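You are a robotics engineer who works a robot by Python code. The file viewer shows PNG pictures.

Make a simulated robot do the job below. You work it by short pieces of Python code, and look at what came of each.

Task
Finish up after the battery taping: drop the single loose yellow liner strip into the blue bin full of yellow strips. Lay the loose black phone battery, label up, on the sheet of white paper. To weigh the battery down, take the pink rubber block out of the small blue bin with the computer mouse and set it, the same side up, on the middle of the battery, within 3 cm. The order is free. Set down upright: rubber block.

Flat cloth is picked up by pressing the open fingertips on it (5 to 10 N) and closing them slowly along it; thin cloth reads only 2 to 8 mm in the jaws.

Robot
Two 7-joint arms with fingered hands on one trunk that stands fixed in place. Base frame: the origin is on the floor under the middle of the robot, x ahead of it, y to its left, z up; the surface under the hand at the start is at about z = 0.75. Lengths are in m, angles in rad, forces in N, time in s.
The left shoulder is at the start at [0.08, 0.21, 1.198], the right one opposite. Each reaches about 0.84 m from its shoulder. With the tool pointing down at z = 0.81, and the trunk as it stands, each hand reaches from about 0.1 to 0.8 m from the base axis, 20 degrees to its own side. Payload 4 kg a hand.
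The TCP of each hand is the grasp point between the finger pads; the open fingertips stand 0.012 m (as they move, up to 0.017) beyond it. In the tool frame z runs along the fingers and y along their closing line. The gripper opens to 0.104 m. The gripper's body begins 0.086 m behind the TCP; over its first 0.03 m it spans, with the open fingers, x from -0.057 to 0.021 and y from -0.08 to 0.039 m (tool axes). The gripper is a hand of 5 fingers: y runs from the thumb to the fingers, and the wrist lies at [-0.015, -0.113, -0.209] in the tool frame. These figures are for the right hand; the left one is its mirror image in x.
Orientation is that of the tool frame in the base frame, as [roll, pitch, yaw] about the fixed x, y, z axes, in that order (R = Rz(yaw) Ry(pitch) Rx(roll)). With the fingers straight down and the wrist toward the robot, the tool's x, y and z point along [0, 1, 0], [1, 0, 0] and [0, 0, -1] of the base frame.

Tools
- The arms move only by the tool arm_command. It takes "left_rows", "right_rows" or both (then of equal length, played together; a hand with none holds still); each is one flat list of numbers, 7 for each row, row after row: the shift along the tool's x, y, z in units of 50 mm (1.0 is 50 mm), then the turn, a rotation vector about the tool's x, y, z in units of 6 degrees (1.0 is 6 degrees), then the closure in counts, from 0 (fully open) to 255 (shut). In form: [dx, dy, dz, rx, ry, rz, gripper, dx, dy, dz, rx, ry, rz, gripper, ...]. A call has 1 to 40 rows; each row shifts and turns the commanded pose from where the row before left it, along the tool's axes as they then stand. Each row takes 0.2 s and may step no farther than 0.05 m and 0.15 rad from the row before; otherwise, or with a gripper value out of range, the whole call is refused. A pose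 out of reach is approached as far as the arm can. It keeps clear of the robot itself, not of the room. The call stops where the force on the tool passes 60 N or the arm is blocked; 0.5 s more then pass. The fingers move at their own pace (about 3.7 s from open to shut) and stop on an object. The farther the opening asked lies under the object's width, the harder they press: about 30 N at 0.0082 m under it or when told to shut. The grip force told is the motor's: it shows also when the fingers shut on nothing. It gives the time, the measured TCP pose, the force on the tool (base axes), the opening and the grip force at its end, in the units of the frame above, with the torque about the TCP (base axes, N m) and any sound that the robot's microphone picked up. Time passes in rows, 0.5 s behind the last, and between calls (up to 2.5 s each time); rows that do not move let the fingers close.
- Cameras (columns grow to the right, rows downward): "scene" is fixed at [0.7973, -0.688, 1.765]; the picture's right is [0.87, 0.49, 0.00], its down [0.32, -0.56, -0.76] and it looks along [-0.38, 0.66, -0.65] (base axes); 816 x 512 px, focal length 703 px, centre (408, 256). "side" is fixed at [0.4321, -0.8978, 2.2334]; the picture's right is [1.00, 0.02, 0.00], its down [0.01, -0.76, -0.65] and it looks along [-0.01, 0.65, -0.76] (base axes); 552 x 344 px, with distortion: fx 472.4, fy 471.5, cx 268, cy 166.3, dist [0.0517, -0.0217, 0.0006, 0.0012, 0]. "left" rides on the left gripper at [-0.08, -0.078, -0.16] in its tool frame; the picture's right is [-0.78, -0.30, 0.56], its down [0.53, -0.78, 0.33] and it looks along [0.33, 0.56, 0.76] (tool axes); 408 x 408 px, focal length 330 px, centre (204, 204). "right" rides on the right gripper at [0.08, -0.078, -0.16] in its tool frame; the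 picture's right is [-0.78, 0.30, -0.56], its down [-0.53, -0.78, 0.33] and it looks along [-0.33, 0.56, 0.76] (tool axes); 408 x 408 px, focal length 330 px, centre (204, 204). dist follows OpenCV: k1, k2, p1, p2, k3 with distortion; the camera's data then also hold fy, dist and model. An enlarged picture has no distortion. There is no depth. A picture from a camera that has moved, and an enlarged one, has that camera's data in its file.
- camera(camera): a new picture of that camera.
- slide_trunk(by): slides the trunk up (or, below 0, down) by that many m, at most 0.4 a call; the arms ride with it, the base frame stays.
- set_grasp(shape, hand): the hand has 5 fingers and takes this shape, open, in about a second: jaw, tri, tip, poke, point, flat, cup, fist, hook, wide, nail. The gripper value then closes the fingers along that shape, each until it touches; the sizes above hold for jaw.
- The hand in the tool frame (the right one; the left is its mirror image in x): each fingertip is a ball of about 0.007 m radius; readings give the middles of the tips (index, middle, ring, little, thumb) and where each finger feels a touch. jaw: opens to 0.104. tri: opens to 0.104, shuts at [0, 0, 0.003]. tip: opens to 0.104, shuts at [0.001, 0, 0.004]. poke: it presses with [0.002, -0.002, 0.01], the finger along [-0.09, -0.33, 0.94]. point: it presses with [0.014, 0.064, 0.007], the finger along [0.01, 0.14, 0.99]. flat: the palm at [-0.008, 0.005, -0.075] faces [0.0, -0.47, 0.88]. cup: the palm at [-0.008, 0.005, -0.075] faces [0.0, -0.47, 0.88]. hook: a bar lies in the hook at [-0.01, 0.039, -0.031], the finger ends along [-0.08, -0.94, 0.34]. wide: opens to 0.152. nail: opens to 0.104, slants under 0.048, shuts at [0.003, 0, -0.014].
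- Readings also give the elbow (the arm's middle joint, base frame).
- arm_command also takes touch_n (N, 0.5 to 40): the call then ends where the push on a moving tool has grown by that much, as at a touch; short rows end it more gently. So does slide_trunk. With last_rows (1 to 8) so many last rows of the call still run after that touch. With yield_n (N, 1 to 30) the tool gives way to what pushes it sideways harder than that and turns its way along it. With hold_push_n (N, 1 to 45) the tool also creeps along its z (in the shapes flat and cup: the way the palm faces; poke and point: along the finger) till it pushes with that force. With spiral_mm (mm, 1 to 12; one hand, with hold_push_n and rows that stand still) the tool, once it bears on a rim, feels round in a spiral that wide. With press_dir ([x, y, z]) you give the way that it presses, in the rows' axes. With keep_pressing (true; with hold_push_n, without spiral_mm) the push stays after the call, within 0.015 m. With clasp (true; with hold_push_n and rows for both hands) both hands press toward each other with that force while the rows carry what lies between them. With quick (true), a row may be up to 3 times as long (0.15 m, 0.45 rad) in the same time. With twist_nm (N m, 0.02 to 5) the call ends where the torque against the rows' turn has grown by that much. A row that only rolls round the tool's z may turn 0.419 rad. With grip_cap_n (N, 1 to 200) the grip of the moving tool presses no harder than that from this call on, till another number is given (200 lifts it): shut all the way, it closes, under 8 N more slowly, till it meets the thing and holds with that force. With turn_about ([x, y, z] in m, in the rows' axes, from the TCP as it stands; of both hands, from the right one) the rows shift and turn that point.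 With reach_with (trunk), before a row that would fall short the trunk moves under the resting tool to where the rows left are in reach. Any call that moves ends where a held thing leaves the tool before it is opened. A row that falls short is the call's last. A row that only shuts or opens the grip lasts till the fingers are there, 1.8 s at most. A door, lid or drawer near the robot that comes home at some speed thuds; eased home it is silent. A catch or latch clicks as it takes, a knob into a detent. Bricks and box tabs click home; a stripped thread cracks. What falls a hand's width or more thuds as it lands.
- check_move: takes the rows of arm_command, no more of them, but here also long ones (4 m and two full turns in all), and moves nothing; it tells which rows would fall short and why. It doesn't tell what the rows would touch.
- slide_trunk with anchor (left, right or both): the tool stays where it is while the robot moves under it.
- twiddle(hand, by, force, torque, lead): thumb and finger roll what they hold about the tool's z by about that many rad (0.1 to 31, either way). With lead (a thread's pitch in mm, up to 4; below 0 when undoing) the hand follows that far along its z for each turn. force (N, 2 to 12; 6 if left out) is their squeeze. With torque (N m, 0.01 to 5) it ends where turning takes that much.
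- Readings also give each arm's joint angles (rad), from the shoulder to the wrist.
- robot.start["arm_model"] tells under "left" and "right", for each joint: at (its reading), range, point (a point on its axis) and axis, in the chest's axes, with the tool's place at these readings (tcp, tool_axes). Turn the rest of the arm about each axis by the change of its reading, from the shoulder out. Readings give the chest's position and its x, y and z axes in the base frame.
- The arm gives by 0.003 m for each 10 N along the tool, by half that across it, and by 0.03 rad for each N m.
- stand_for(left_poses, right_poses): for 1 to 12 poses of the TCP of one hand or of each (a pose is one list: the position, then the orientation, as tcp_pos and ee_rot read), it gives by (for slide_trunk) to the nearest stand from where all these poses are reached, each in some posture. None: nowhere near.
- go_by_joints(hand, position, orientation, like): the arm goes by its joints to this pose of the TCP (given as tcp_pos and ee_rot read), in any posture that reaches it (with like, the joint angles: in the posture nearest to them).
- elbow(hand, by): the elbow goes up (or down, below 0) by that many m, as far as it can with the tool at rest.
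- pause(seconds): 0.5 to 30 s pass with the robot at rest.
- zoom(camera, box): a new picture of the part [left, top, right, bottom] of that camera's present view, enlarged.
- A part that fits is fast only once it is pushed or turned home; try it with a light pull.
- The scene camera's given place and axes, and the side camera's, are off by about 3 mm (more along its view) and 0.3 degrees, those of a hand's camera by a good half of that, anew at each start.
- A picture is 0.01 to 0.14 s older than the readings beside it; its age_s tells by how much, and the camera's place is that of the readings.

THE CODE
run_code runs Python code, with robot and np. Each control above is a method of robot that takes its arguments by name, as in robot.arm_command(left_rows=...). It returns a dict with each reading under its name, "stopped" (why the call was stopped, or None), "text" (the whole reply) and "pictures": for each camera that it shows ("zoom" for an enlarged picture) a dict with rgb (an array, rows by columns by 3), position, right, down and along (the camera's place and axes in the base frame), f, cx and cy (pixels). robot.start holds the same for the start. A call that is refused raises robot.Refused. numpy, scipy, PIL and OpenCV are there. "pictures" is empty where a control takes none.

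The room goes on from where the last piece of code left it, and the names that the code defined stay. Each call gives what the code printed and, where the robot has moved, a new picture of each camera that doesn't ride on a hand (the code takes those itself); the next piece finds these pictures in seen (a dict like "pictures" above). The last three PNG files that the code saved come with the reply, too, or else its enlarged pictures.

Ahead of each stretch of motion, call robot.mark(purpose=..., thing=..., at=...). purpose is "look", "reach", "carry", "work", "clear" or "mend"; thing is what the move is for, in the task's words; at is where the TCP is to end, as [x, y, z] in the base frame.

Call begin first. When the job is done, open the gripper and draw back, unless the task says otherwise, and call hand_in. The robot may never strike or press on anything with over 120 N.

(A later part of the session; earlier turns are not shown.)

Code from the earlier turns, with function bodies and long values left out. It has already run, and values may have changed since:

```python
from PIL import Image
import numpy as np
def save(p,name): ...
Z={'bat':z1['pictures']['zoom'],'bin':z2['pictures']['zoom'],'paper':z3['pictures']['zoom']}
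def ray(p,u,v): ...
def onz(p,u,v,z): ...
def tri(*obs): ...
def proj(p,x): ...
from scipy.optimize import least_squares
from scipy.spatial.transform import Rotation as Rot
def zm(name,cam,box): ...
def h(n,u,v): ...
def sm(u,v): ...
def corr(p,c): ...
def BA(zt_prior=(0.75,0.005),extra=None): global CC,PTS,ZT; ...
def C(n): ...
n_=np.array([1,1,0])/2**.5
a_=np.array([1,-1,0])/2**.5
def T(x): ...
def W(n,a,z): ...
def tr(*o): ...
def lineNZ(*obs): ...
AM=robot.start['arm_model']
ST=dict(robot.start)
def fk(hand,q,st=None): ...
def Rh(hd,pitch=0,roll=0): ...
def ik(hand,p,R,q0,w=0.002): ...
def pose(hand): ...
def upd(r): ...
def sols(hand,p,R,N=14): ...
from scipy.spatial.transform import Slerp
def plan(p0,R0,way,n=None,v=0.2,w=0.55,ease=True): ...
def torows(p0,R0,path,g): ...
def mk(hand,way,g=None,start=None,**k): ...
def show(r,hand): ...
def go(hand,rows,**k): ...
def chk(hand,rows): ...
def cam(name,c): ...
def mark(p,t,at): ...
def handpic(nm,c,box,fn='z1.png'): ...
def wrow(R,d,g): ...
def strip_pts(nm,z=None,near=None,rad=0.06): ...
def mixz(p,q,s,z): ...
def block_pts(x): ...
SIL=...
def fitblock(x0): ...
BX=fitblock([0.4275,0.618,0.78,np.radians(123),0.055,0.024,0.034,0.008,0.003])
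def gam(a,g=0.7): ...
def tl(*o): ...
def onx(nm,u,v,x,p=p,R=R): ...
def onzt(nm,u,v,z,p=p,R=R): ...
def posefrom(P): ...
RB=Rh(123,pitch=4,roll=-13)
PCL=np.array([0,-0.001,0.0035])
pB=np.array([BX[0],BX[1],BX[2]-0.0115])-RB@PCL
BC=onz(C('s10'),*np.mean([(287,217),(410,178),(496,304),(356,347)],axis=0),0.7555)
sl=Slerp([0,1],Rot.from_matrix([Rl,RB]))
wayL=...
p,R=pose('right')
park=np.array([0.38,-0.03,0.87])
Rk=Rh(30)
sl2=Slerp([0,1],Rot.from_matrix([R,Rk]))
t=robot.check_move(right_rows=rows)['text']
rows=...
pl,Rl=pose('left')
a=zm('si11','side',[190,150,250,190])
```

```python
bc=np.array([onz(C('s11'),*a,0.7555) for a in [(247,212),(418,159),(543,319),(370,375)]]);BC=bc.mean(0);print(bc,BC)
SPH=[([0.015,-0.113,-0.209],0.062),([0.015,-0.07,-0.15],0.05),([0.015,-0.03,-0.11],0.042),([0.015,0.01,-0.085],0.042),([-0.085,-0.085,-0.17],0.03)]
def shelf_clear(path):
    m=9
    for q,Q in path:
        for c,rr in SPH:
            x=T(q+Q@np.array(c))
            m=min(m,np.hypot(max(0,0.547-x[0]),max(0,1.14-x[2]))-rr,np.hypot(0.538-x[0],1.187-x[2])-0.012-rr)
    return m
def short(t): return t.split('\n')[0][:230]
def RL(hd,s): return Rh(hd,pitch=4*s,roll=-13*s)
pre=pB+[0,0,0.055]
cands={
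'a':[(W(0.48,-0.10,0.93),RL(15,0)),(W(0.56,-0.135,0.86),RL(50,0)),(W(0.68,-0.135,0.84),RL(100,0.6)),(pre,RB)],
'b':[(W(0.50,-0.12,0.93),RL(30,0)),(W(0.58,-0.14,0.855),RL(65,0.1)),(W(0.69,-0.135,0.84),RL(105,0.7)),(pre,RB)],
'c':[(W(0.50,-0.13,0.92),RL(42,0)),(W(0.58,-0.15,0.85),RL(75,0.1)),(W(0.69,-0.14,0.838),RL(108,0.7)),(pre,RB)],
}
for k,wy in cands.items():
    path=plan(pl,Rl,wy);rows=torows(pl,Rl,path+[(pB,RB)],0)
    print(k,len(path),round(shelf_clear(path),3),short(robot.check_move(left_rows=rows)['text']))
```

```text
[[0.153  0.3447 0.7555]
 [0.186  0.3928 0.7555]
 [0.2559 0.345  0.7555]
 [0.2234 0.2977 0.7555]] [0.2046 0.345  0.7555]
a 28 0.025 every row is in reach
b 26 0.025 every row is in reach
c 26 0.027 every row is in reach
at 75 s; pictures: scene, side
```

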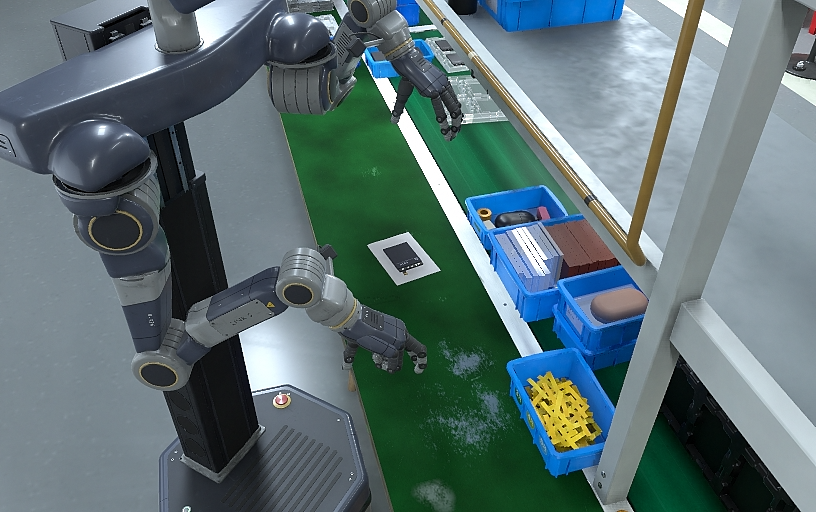

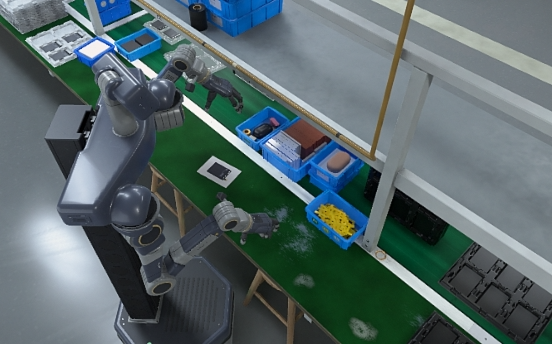

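```python
wy=cands['b']
p_in=plan(pl,Rl,wy,n=18,ease=False)+[(pB,RB)]
def put_pose(hd):
    Q=RL(hd,1);return np.array([BC[0],BC[1],0.7555+0.034-0.0115])-Q@PCL,Q
for hd in (146,123,100,80,56):
    q,Q=put_pose(hd)
    out=[(pB+[0,0,0.07]-0.01*n_,RB),(W(0.52,-0.12,0.842),RL(123+(hd-123)*0.65,1)),(q+[0,0,0.012],Q),(q,Q)]
    path=p_in+plan(pB,RB,out,n=18,ease=False)+[(q+[0,0,0.035],Q),(q+[0,0,0.07],Q)]
    print(hd,round(shelf_clear(path[19:]),3),short(robot.check_move(left_rows=torows(pl,Rl,path,0))['text']))
q=np.array(ST['left_joint angles'])
for a,b in p_in[::3]:
    q,e=ik('left',a,b,q);J=fk('left',q)[2];print(q.round(2),round(e,4),T(J[3]),T(J[5]))
```

```text
146 0.029 left hand would fall short: row 33, 34, 35, 36, 37, 38, 39 (row 33: joint 6, 7 at its end (1 is at the shoulder); short by 0.021 m and 0.017 rad; another posture of the arm reaches the last pose; with reach_with the robot looks fo
123 0.029 every row is in reach
100 0.029 every row is in reach
80 0.029 every row is in reach
56 0.029 every row is in reach
[-1.07 -0.97  2.28  2.39  1.45 -1.83  0.14] 0.0 [ 0.2563 -0.3272  1.0183] [ 0.3617 -0.1694  1.2516]
[-0.77 -0.67  1.7   2.3   0.79 -1.55  0.1 ] 0.0 [ 0.1815 -0.277   0.962 ] [ 0.3907 -0.1657  1.1471]
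[-0.8  -0.51  1.56  2.14  0.36 -1.44  0.35] 0.0 [ 0.1864 -0.2389  0.9362] [ 0.4275 -0.1449  1.0894]
[-1.12 -0.5   1.71  1.94  0.11 -1.47  0.76] 0.0 [ 0.2316 -0.2309  0.9327] [ 0.4778 -0.1165  1.062 ]
[-1.49 -0.61  1.92  1.7   0.05 -1.56  1.21] 0.0 [ 0.2975 -0.2317  0.9488] [ 0.5408 -0.09    1.0544]
[-1.78 -0.75  2.08  1.39  0.05 -1.62  1.59] 0.0 [ 0.3594 -0.2129  0.9709] [ 0.6102 -0.0649  1.0461]
[-1.87 -1.01  1.62  1.03  0.44 -1.4   2.15] 0.0008 [ 0.419  -0.2289  1.0389] [ 0.6539 -0.0511  0.9788]
at 78 s; pictures: scene, side
```

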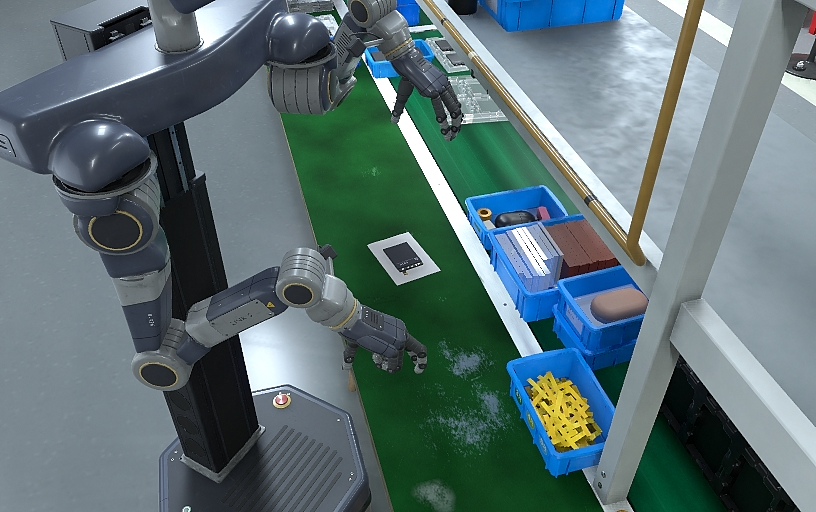

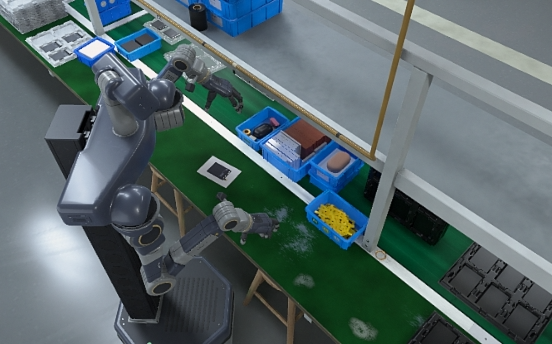

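```python
def ik_fix(p_,R_,q0,j,val):
    lo,hi=np.array(AM['left']['range']).T
    def r_(q):
        a,b,_=fk('left',q);return np.r_[a-p_,0.3*Rot.from_matrix(b@R_.T).as_rotvec(),0.05*(q[j]-val)]
    s=least_squares(r_,np.clip(q0,lo+1e-3,hi-1e-3),bounds=(lo,hi));return s.x,np.linalg.norm(s.fun[:6])
def arm_clear(q):
    J=fk('left',q)[2];m=9
    for x in [J[3]]+[J[4]+(J[5]-J[4])*s for s in np.linspace(-0.3,1,12)]:
        x=T(x);m=min(m,np.hypot(max(0,0.547-x[0]),max(0,1.14-x[2])),np.hypot(0.538-x[0],1.187-x[2])-0.012)
    return m
qq=np.array([-1.8,-1.0,1.62,1.1,0.44,-1.4,2.0])
for a,b in p_in[10:18:2]+[(pre,RB),(pB+[0,0,0.07]-0.01*n_,RB),(pB,RB)]:
    for j,val in((1,-1.15),(0,-1.86)):
        q,e=ik_fix(a,b,qq,j,val);print(T(a).round(3),q.round(2),round(e,4),'axis to shelf',round(arm_clear(q),3))
```

```text
[ 0.607 -0.141  0.85 ] [-1.26 -1.15  1.32  1.87  0.46 -1.33  1.52] 0.0 axis to shelf 0.095
[ 0.607 -0.141  0.85 ] [-1.3  -1.15  1.32  1.85  0.46 -1.35  1.53] 0.0072 axis to shelf 0.093
[ 0.646 -0.138  0.846] [-1.43 -1.15  1.39  1.7   0.49 -1.41  1.73] 0.0 axis to shelf 0.086
[ 0.646 -0.138  0.846] [-1.45 -1.15  1.4   1.68  0.5  -1.43  1.73] 0.0049 axis to shelf 0.085
[ 0.684 -0.135  0.841] [-1.59 -1.15  1.47  1.5   0.53 -1.48  1.9 ] 0.0 axis to shelf 0.082
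[ 0.684 -0.135  0.841] [-1.86 -0.57  2.35  1.5  -0.14 -1.6   1.3 ] 0.0 axis to shelf 0.09
[ 0.72  -0.134  0.832] [-1.75 -1.15  1.54  1.28  0.56 -1.5   2.08] 0.0 axis to shelf 0.082
[ 0.72  -0.134  0.832] [-1.86 -0.79  2.11  1.28  0.06 -1.61  1.73] 0.0 axis to shelf 0.1
[ 0.737 -0.134  0.826] [-1.83 -1.15  1.57  1.15  0.57 -1.5   2.16] 0.0 axis to shelf 0.082
[ 0.737 -0.134  0.826] [-1.86 -0.98  1.86  1.15  0.3  -1.58  2.  ] 0.0 axis to shelf 0.105
[ 0.727 -0.134  0.841] [-1.8  -1.15  1.6   1.23  0.56 -1.56  2.15] 0.0 axis to shelf 0.076
[ 0.727 -0.134  0.841] [-1.86 -0.91  1.99  1.23  0.19 -1.65  1.92] 0.0 axis to shelf 0.091
[ 0.737 -0.134  0.771] [-1.87 -1.13  1.43  1.04  0.61 -1.35  2.24] 0.0019 axis to shelf 0.106
[ 0.737 -0.134  0.771] [-1.87 -1.04  1.57  1.03  0.49 -1.39  2.17] 0.0006 axis to shelf 0.121
at 78 s; pictures: none, as the robot has not moved
```

```python
mark('reach','pink rubber block',pB)
r=upd(robot.set_grasp(shape='tip',hand='left'))
rows=mk('left',wy,g=88,n=27)
A=np.array(rows).reshape(-1,7);print(np.linalg.norm(A[:,:3],axis=1).max(),np.linalg.norm(A[:,3:6],axis=1).max())
r=go('left',rows)
handpic('L2','left',[130,160,370,400])
save(zm('s12','scene',[480,150,616,240]),'z0.png')
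a=zm('si12','side',[238,92,318,142]);Image.fromarray(a['rgb']).resize((1104,694),Image.LANCZOS).save('z2.png')
p,R=pose('left');print(p-pre,Rot.from_matrix(RB.T@R).as_rotvec())
```

```text
0.6736605126524492 0.9789146242763448
t 85.9 stopped None
   left_tcp_pos: [0.4263, 0.6143, 0.8281]
   left_ee_rot: [-3.075, 0.225, -2.568]
   left_force: [-0.3, 0.1, 0.8]
   left_ft_torque: [0.0, 0.02, 0.0]
   left_opening: 0.0677
   left_gripper_force: 0.2
   left_shape: tip
   left_fingertips: [[-0.0003, 0.041, 0.0039], [0.0089, -0.0048, -0.0469], [0.025, -0.007, -0.0548], [0.0362, -0.0083, -0.0625], [0.0007, -0.0415, 0.0021]]
   left_joint angles: [-1.855, -0.944, 1.904, 1.182, 0.257, -1.6, 1.974]
   left_elbow: [0.1291, 0.4474, 1.0178]
   left joints allow a turn about the tool's z of: [1.571, 0.0]
   chest position: [0.0013, 0.0015, 1.1979]
[-0.0004 -0.0014  0.0021] [-0.0027  0.002   0.0022]
at 88 s; pictures: scene, side, z1.png, z0.png, z2.png
```

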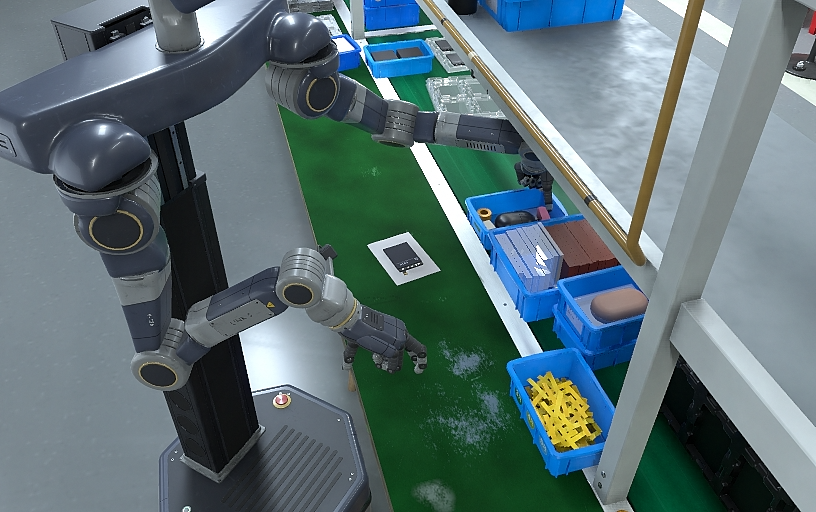

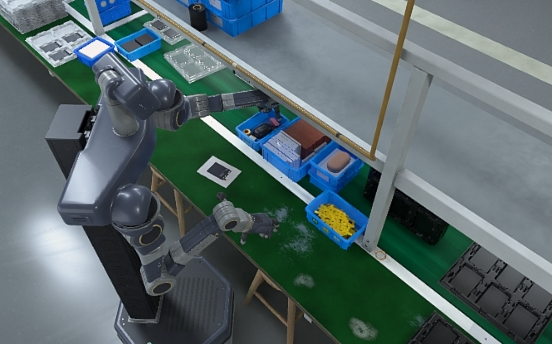

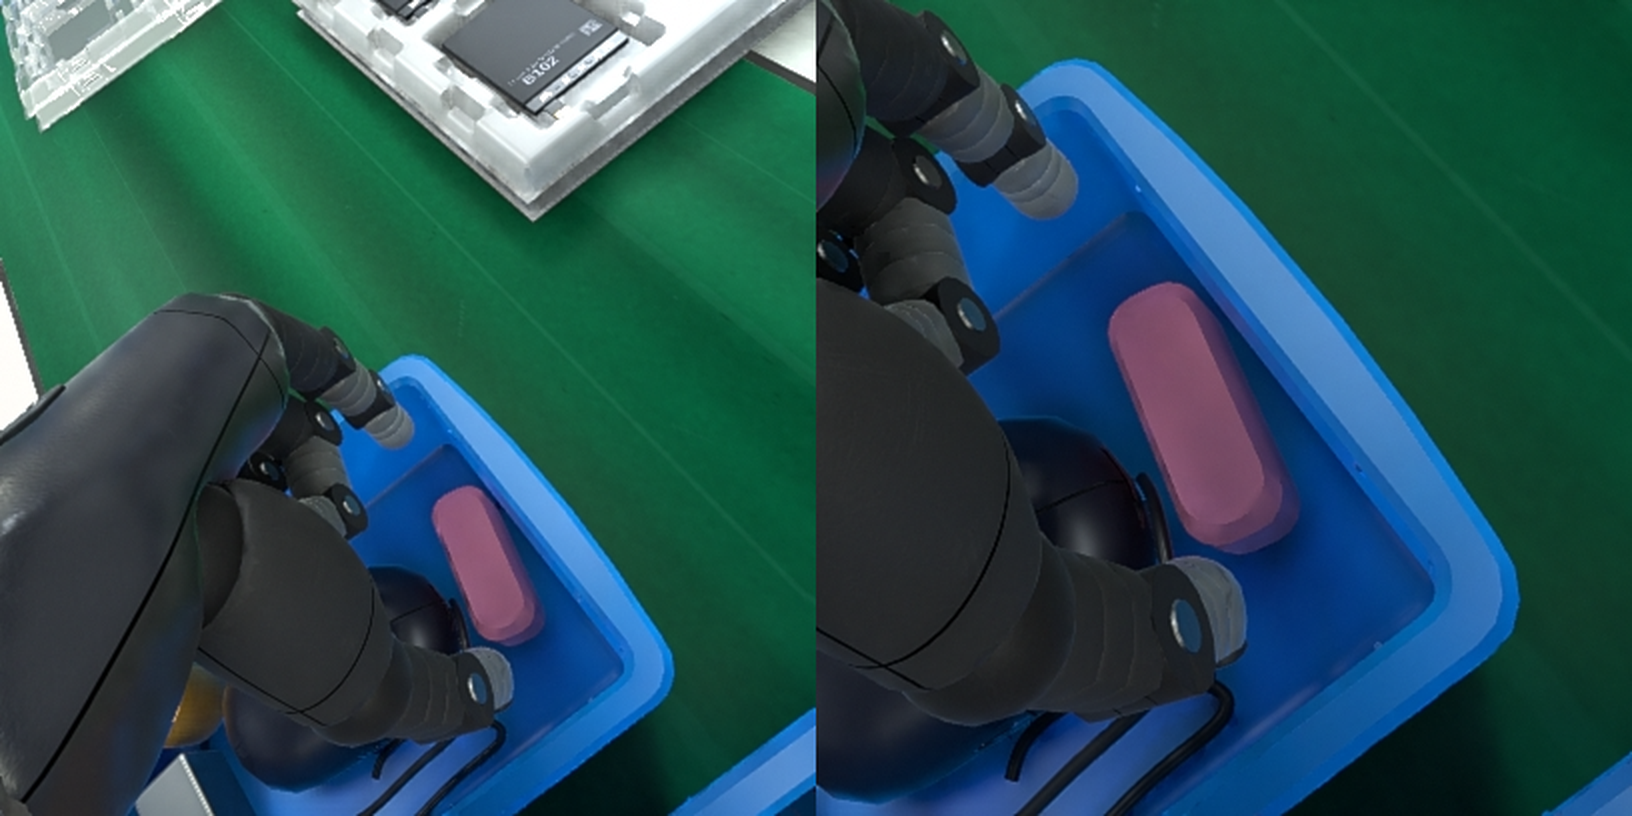

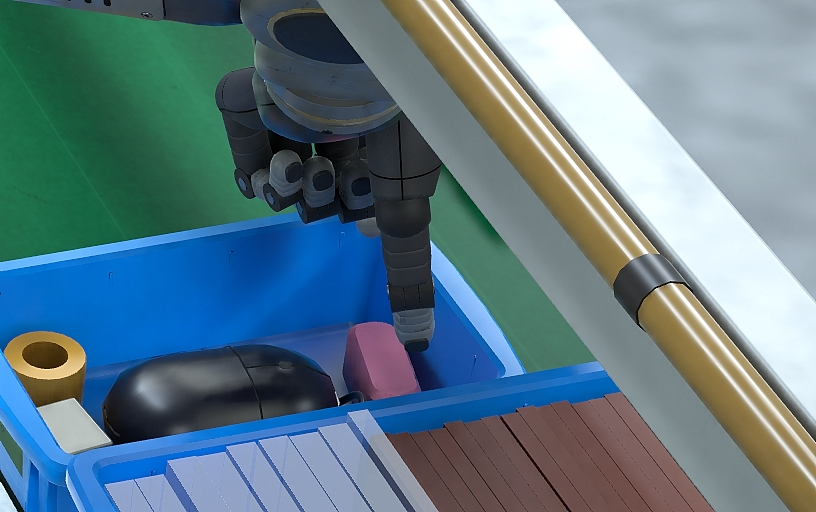

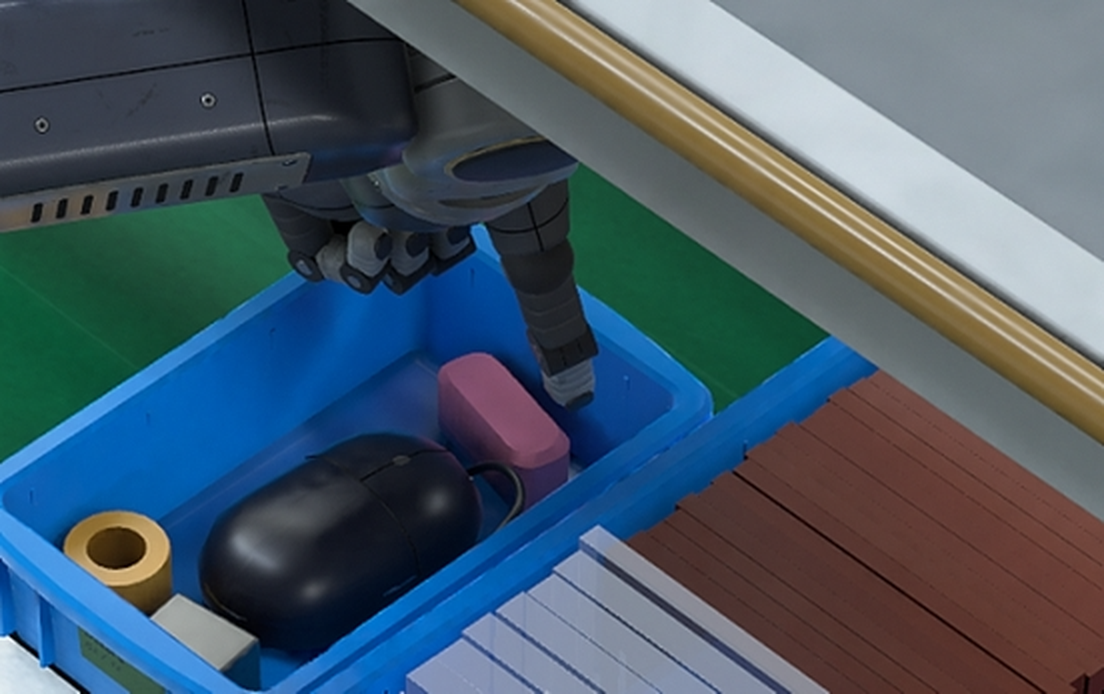

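```python
p,R=pose('left')
SIL['L2z']=[((u-816)/2,v/2) for u,v in [(1107,330),(1115,306),(1145,289),(1170,281),(1192,290),(1222,330),(1260,412),(1298,500),(1290,532),(1240,554),(1205,545),(1184,520),(1145,430)]]
BX2=fitblock(BX)
print('top face centre',onz(C('L2z'),(1188-816)/2,402/2,BX2[2]),[onz(C('L2z'),(u-816)/2,v/2,BX2[2]) for u,v in [(1143,290),(1238,519)]])
for t in (0,4): print('tip',proj(C('L2z'),p+R@np.array(ST['left_fingertips'][t]))*2+[816,0],proj(C('s12'),p+R@np.array(ST['left_fingertips'][t])),proj(C('si12'),p+R@np.array(ST['left_fingertips'][t]))*2)
print('m2',tr(('pk',608,304),h('spk',750,302),h('L2z',1358-816,468)))
for u,v in [(1095,130),(1240,310),(1428,560),(1420,615),(1250,745),(1040,112)]: print('wall top',T(onz(C('L2z'),(u-816)/2,v/2,0.806)))
for u,v in [(1150,490),(1165,550)]: print('cable',T(onz(C('L2z'),(u-816)/2,v/2,0.783)))
```

```text
[0.4291 0.6174 0.7791 2.1589 0.0559 0.0211 0.0337 0.0074 0.0029] [ 0.74   -0.1331  0.7791] 123.695384282139 51.28473599558548
top face centre [0.431  0.6185 0.7791] [array([0.4168, 0.6413, 0.7791]), array([0.4449, 0.5972, 0.7791])]
tip [1032.4617  182.0994] [375.965  218.1921] [436.9522 237.1342]
tip [1170.4807  609.7454] [414.8332 323.3568] [569.2286 376.5072]
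m2 (array([0.4677, 0.6079, 0.8005]), array([ 0.7606, -0.0991,  0.8005]), [0.001, 0.0009, 0.0019])
wall top [ 0.7617 -0.1825  0.806 ]
wall top [ 0.7626 -0.1318  0.806 ]
wall top [ 0.7618 -0.0788  0.806 ]
wall top [ 0.7554 -0.0732  0.806 ]
wall top [ 0.7209 -0.0729  0.806 ]
wall top [ 0.7547 -0.1947  0.806 ]
cable [ 0.726  -0.1217  0.783 ]
cable [ 0.722  -0.1106  0.783 ]
at 88 s; pictures: none, as the robot has not moved
```

```python
CC['left']=CC['left']+np.array([-0.0027,0,0,0,0,0])
BX2=fitblock(BX)
ends=[onz(C('L2z'),(u-816)/2,v/2,BX2[2]) for u,v in [(1143,290),(1238,519)]];print(ends,T((ends[0]+ends[1])/2),np.degrees(np.arctan2(*(ends[0]-ends[1])[[1,0]])))
for u,v in [(1095,130),(1240,310),(1428,560),(1420,615),(1250,745),(1040,112)]: print('wall top',T(onz(C('L2z'),(u-816)/2,v/2,0.806)))
print('cable',tr(h('spk',480,470),h('Rpk',540,425),h('L2z',1160-816,525)))
pB=np.array([BX2[0],BX2[1],0.779-0.0115])-RB@np.array([0,-0.0003,0.003]);print(pB)
for nm,x in [('idx',ST['left_fingertips'][0]),('th',ST['left_fingertips'][4]),('thIP out',[-0.008,-0.056,-0.019]),('thIP out2',[0.008,-0.056,-0.019]),('PIP',[-0.0145,0.052,-0.036]),('DIP',[-0.011,0.051,-0.013]),('midPIP',[0.018,0.024,-0.025]),('little',[0.052,0.01,-0.037])]: print(nm,T(pB+RB@np.array(x)))
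chk('left',mk('left',[(pB,RB)],n=8))
```

```text
[0.4283 0.6165 0.7794 2.1497 0.0559 0.0213 0.0304 0.008  0.0022] [ 0.7388 -0.1331  0.7794] 123.17156202781811 31.762680014296908
[array([0.4141, 0.641 , 0.7794]), array([0.4422, 0.5967, 0.7794])] [ 0.7404 -0.1348  0.7794] 122.41517777204825
wall top [ 0.7596 -0.1845  0.806 ]
wall top [ 0.7605 -0.1335  0.806 ]
wall top [ 0.7597 -0.0803  0.806 ]
wall top [ 0.7533 -0.0746  0.806 ]
wall top [ 0.7186 -0.0743  0.806 ]
wall top [ 0.7525 -0.1967  0.806 ]
cable (array([0.4258, 0.59  , 0.7788]), array([ 0.7183, -0.1161,  0.7788]), [0.0029, 0.0036, 0.0029])
[0.4274 0.6166 0.7704]
idx [ 0.7484 -0.1731  0.7639]
th [ 0.7288 -0.0933  0.771 ]
thIP out [ 0.7295 -0.0799  0.7945]
thIP out2 [ 0.7142 -0.0831  0.7909]
PIP [ 0.7563 -0.1855  0.8051]
DIP [ 0.7574 -0.1826  0.782 ]
midPIP [ 0.7213 -0.1636  0.789 ]
little [ 0.6833 -0.1583  0.794 ]
8 every row is in reach
left fingertips at the last pose, as now bent (base frame): [[0.407, 0.651, 0.763], [0.411, 0.605, 0.814], [0.398, 0.594, 0.818], [0.388, 0.587, 0.823], [0.45, 0.581, 0.77]]
at 90 s; pictures: scene, side
```

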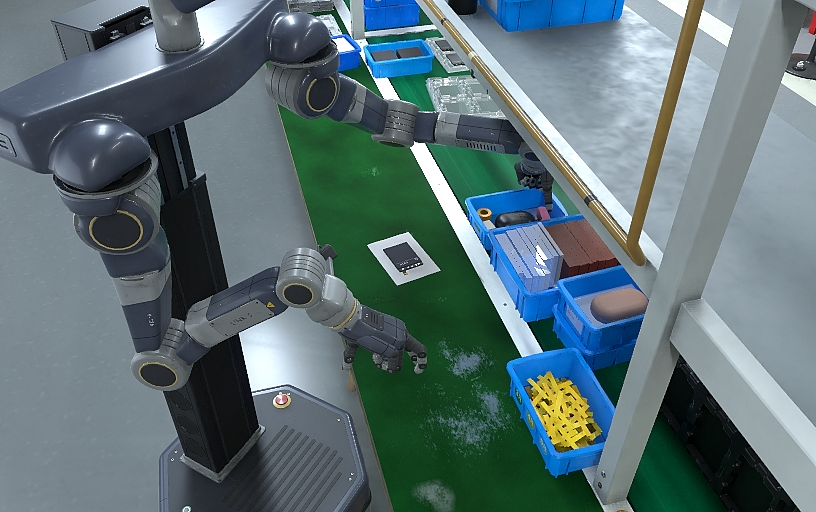

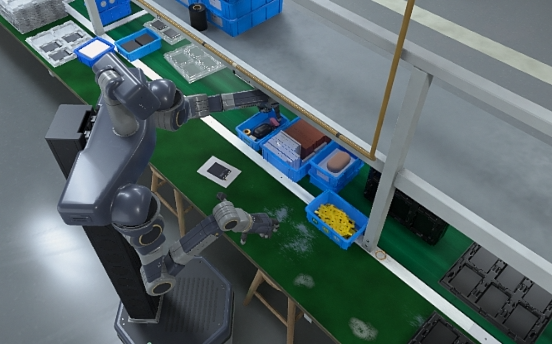

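```python
pB=pB-0.0007*a_+[0,0,0.0008]
r=go('left',mk('left',[(pB+[0,0,0.035],RB),(pB,RB)],n=8),touch_n=2.5)
handpic('L3','left',[130,160,370,400])
save(zm('s13','scene',[495,170,591,232]),'z0.png')
a=zm('si13','side',[248,100,308,138]);Image.fromarray(a['rgb']).resize((1104,694),Image.LANCZOS).save('z2.png')
p,R=pose('left');print(T(p-pB),Rot.from_matrix(RB.T@R).as_rotvec())
```

```text
t 95.2 stopped None
   left_tcp_pos: [0.426, 0.616, 0.7709]
   left_ee_rot: [-3.075, 0.225, -2.568]
   left_force: [0.5, -1.0, 0.3]
   left_ft_torque: [-0.02, -0.02, -0.01]
   left_opening: 0.0677
   left_gripper_force: 0.1
   left_shape: tip
   left_fingertips: [[-0.0003, 0.041, 0.0039], [0.0089, -0.0048, -0.0469], [0.025, -0.007, -0.0548], [0.0362, -0.0083, -0.0625], [0.0007, -0.0415, 0.0021]]
   left_joint angles: [-1.859, -1.004, 1.641, 1.047, 0.414, -1.419, 2.136]
   left_elbow: [0.1289, 0.4563, 1.0333]
   left joints allow a turn about the tool's z of: [1.396, 0.0]
   chest position: [0.0016, 0.002, 1.198]
[-0.0014  0.0001 -0.0003] [-0.0027  0.002   0.0022]
at 97 s; pictures: scene, side, z1.png, z0.png, z2.png
```

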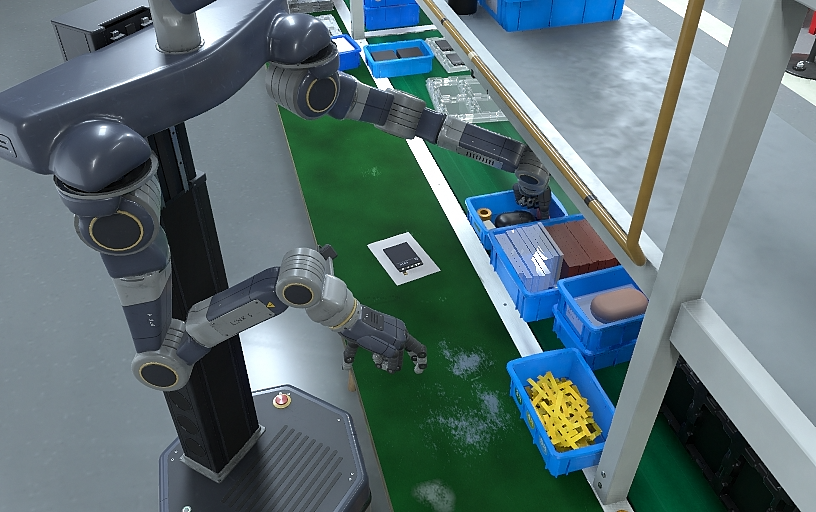

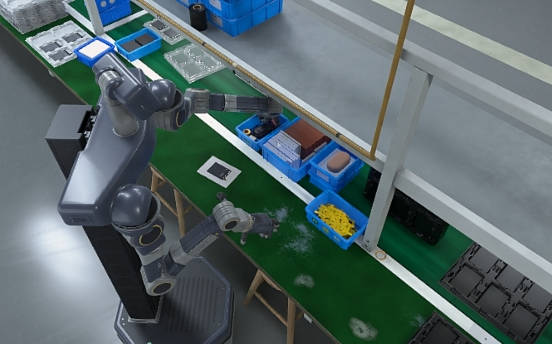

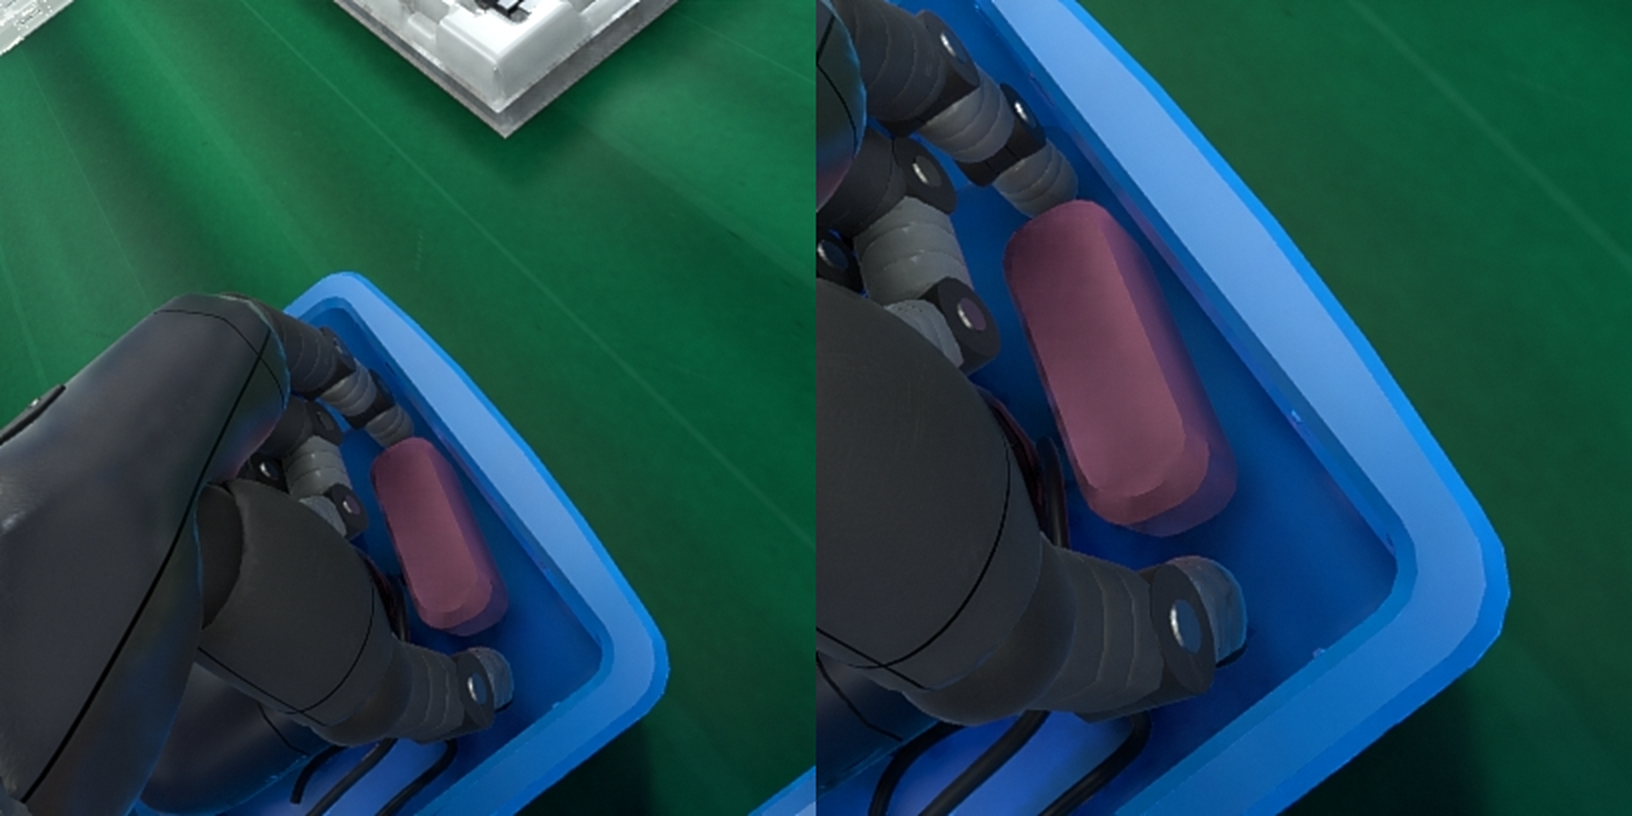

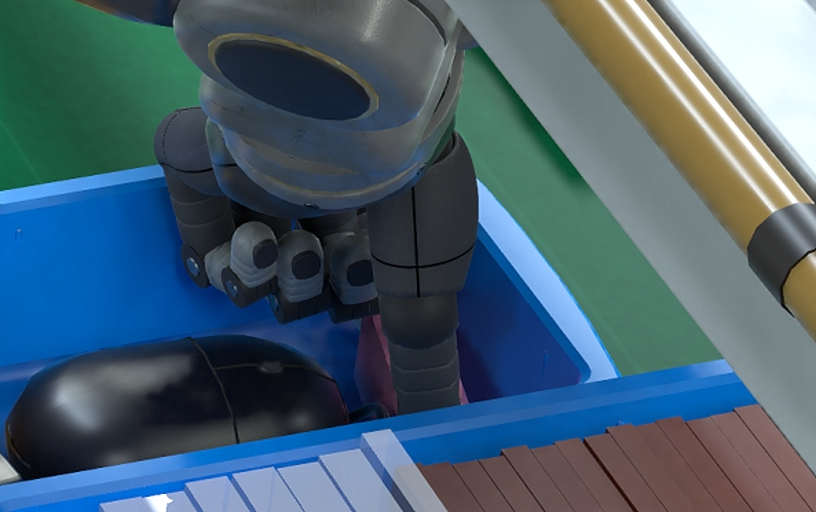

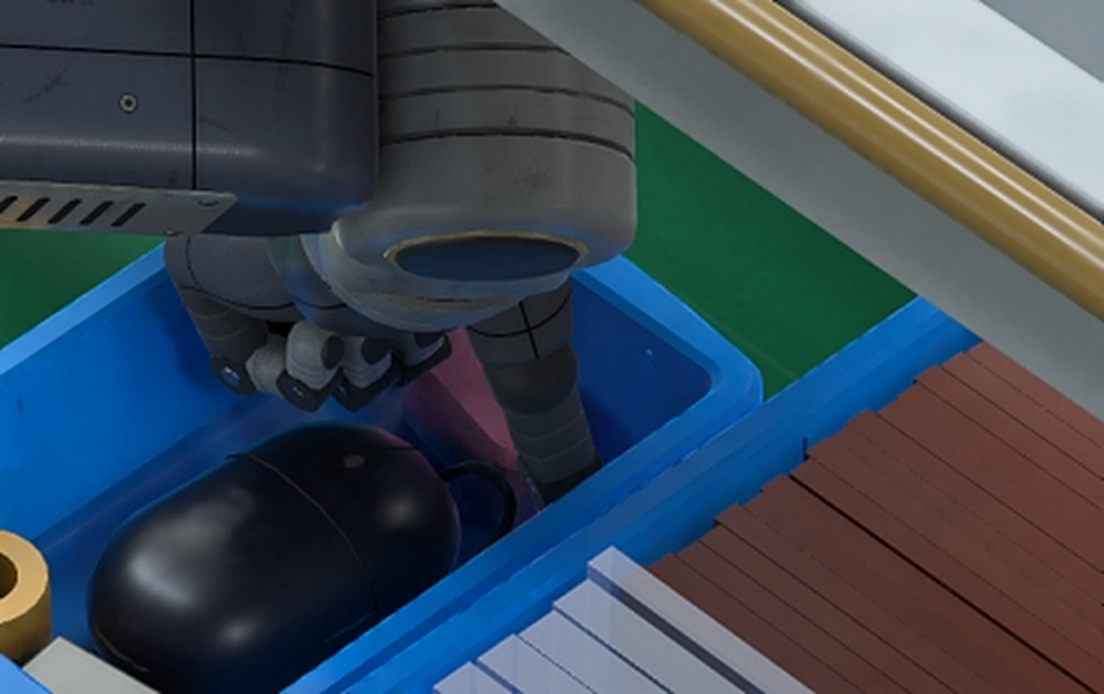

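```python
p,R=pose('left')
SIL['L3z']=[((u-816)/2,v/2) for u,v in [(1003,262),(1014,231),(1050,208),(1080,199),(1103,207),(1140,250),(1190,372),(1236,475),(1228,508),(1172,537),(1100,519),(1079,493),(1040,375)]]
full=dict(SIL)
SIL={k:full[k] for k in('L2z','L3z')}
B3=fitblock(BX2);SIL=full;B4=fitblock(BX2)
for b in (B3,B4):
    d=np.array([np.cos(b[3]),np.sin(b[3]),0])
    print([(np.array([b[0],b[1],z])+s*0.028*d-p)@R for s,z in((1,0.765),(-1,0.771))])
from PIL import ImageDraw
im=Image.fromarray(gam(Z['L3z']['rgb'])).resize((1224,1224),Image.LANCZOS);dr=ImageDraw.Draw(im)
for q in block_pts(B4):
    u,v=proj(C('L3z'),q)*3;dr.ellipse([u-2,v-2,u+2,v+2],fill='yellow')
for t,rr in ((0,0.007),(4,0.008)):
    c=p+R@np.array(ST['left_fingertips'][t]);o=C('L3z')['position'];w_=(c-o)/np.linalg.norm(c-o);e1=np.cross(w_,[0,1,0]);e1/=np.linalg.norm(e1);e2=np.cross(w_,e1)
    for th in np.linspace(0,6.28,24):
        u,v=proj(C('L3z'),c+rr*(np.cos(th)*e1+np.sin(th)*e2))*3;dr.ellipse([u-2,v-2,u+2,v+2],fill='red')
im.save('z1.png')
```

```text
[0.43   0.6174 0.7898 2.1238 0.053  0.0195 0.0313 0.006  0.0039] [ 0.7407 -0.1325  0.7898] 121.68589901629514 16.892271200704272
[0.4282 0.6175 0.7794 2.1461 0.0556 0.0211 0.0253 0.0068 0.0025] [ 0.7394 -0.1338  0.7794] 122.96132887961835 89.91177669554683
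[array([-0.0033,  0.0274,  0.005 ]), array([-0.0035, -0.0289,  0.0026])]
[array([-0.0013,  0.0284,  0.0045]), array([-0.0027, -0.0279,  0.0024])]
at 97 s; pictures: z1.png
```

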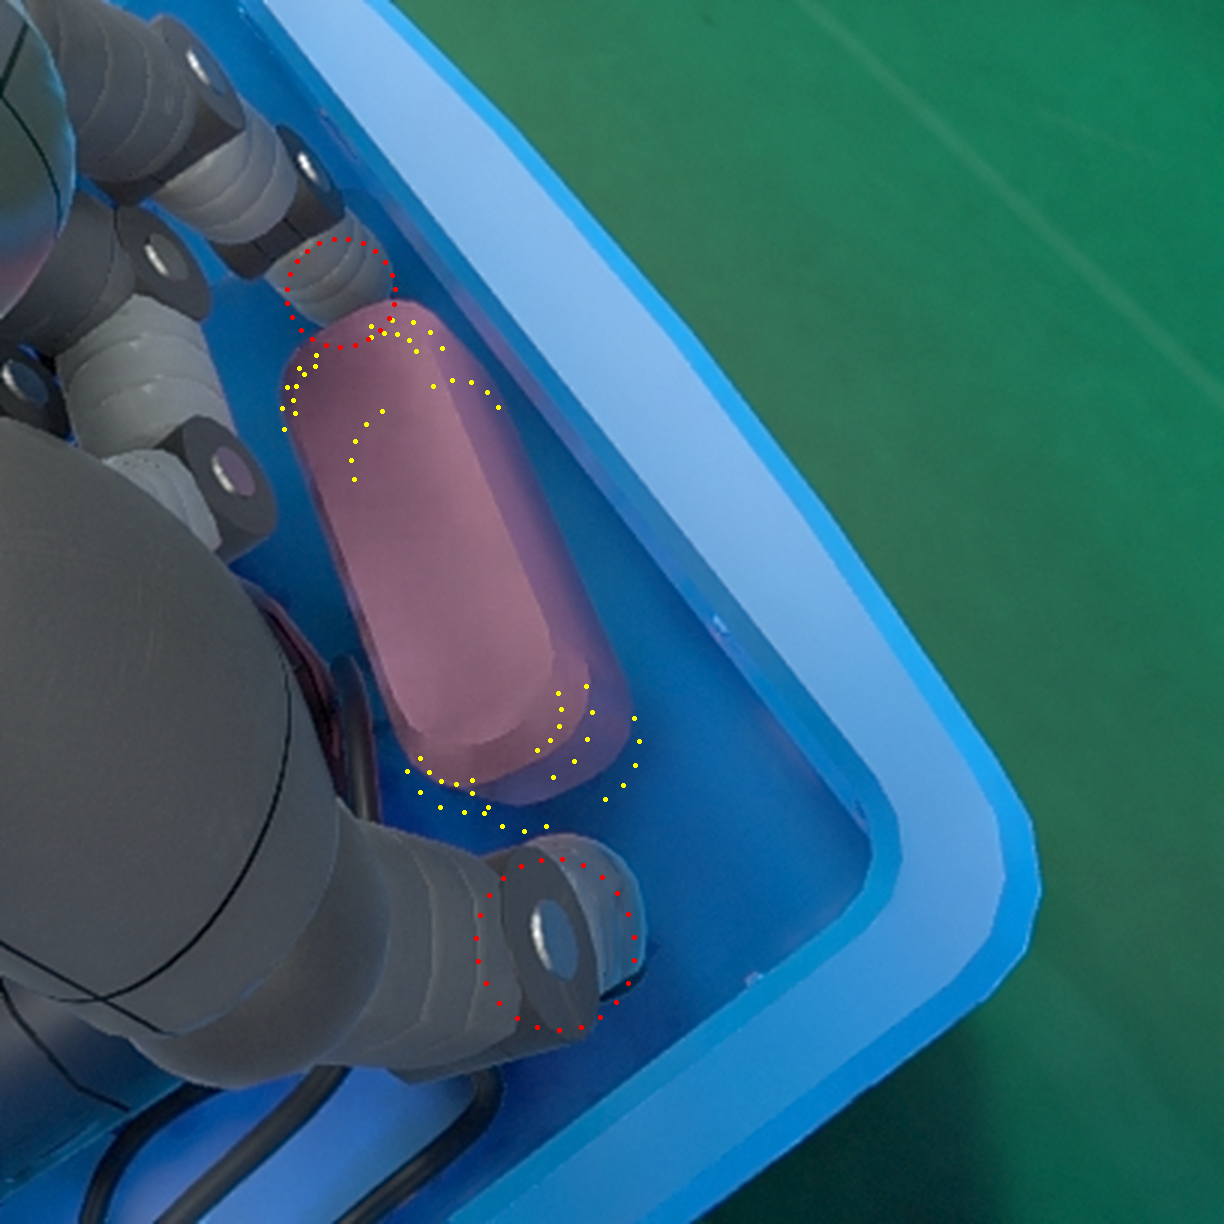

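```python
CC['left']=CC['left']+np.array([0,0.0024,0,0,0,0])
r=go('left',[-0.024,0,0,0,0,0,97]+[0,0,0,0,0,0,255]*3,grip_cap_n=8)
handpic('L4','left',[130,160,370,400])
```

```text
t 101.3 stopped None
   left_tcp_pos: [0.4258, 0.6186, 0.7723]
   left_ee_rot: [-3.075, 0.226, -2.569]
   left_force: [0.7, -0.4, 0.6]
   left_mean force: [-0.21, 0.14, 0.17]
   left_ft_torque: [0.03, 0.02, 0.01]
   left_opening: 0.0493
   left_gripper_force: 8.1
   left_shape: tip
   left_fingertips: [[-0.0003, 0.0315, 0.0038], [0.0084, -0.0037, -0.0582], [0.0249, -0.0072, -0.0637], [0.0361, -0.0083, -0.0686], [-0.0001, -0.0346, 0.0029]]
   left_touch: [[0.0002, 0.0259, 0.004], -, -, -, [-0.0005, -0.0291, 0.0031]]
   left_joint angles: [-1.859, -1.028, 1.604, 1.044, 0.452, -1.407, 2.152]
   left_elbow: [0.1335, 0.4608, 1.04]
   left joints allow a turn about the tool's z of: [1.396, 0.0]
   chest position: [0.0017, 0.0019, 1.1982]
at 102 s; pictures: scene, side, z1.png
```

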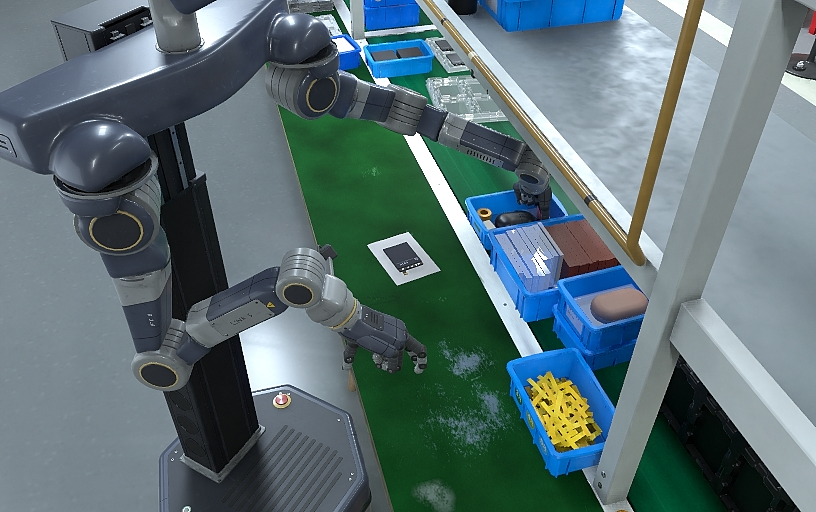

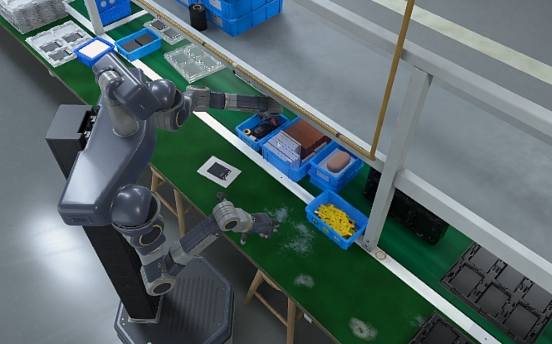

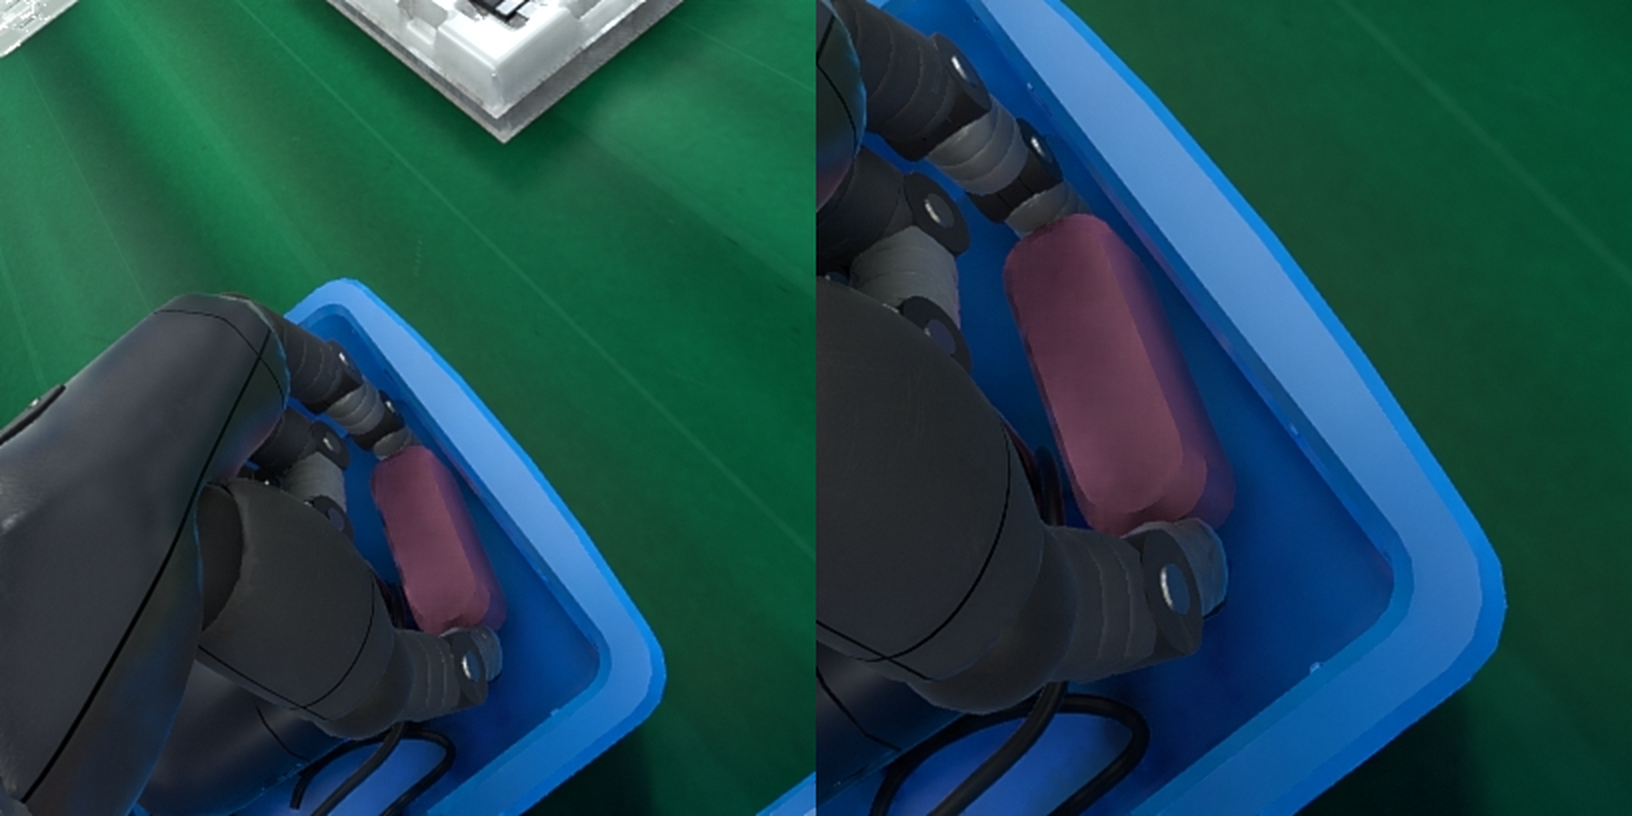

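```python
p,R=pose('left');pG,RG=p.copy(),R.copy()
PCG=np.array([0,-0.0016,0.0035])
Rz=lambda d:Rot.from_euler('z',d,degrees=True).as_matrix()
Rput=Rz(-3)@RG
q=np.array([BC[0]-0.001,BC[1]+0.001,0])-Rput@PCG;q[2]=pG[2]+0.0095
mark('carry','pink rubber block',q)
r=go('left',mk('left',[(p+[0,0,0.045],R),(p+[0,0,0.073]-0.012*n_,R)],n=7))
handpic('L5','left',[130,160,370,400])
save(zm('s14','scene',[480,150,616,240]),'z0.png')
a=zm('si14','side',[238,92,318,142]);Image.fromarray(a['rgb']).resize((1104,694),Image.LANCZOS).save('z2.png')
```

```text
t 104.4 stopped None
   left_tcp_pos: [0.4187, 0.6086, 0.8448]
   left_ee_rot: [-3.075, 0.225, -2.568]
   left_force: [-0.6, 0.5, -0.3]
   left_ft_torque: [0.01, -0.03, 0.03]
   left_opening: 0.0492
   left_gripper_force: 8.1
   left_shape: tip
   left_fingertips: [[-0.0003, 0.0315, 0.0038], [0.0087, -0.0027, -0.0593], [0.025, -0.0037, -0.0653], [0.0373, -0.005, -0.0708], [-0.0003, -0.0351, 0.0033]]
   left_touch: [[0.0003, 0.0254, 0.005], -, -, -, [-0.0011, -0.0292, 0.0033]]
   left_joint angles: [-1.798, -1.04, 1.765, 1.257, 0.394, -1.63, 2.053]
   left_elbow: [0.1204, 0.4617, 1.044]
   left joints allow a turn about the tool's z of: [1.571, -0.175]
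   chest position: [0.0023, 0.002, 1.1989]
at 106 s; pictures: scene, side, z1.png, z0.png, z2.png
```

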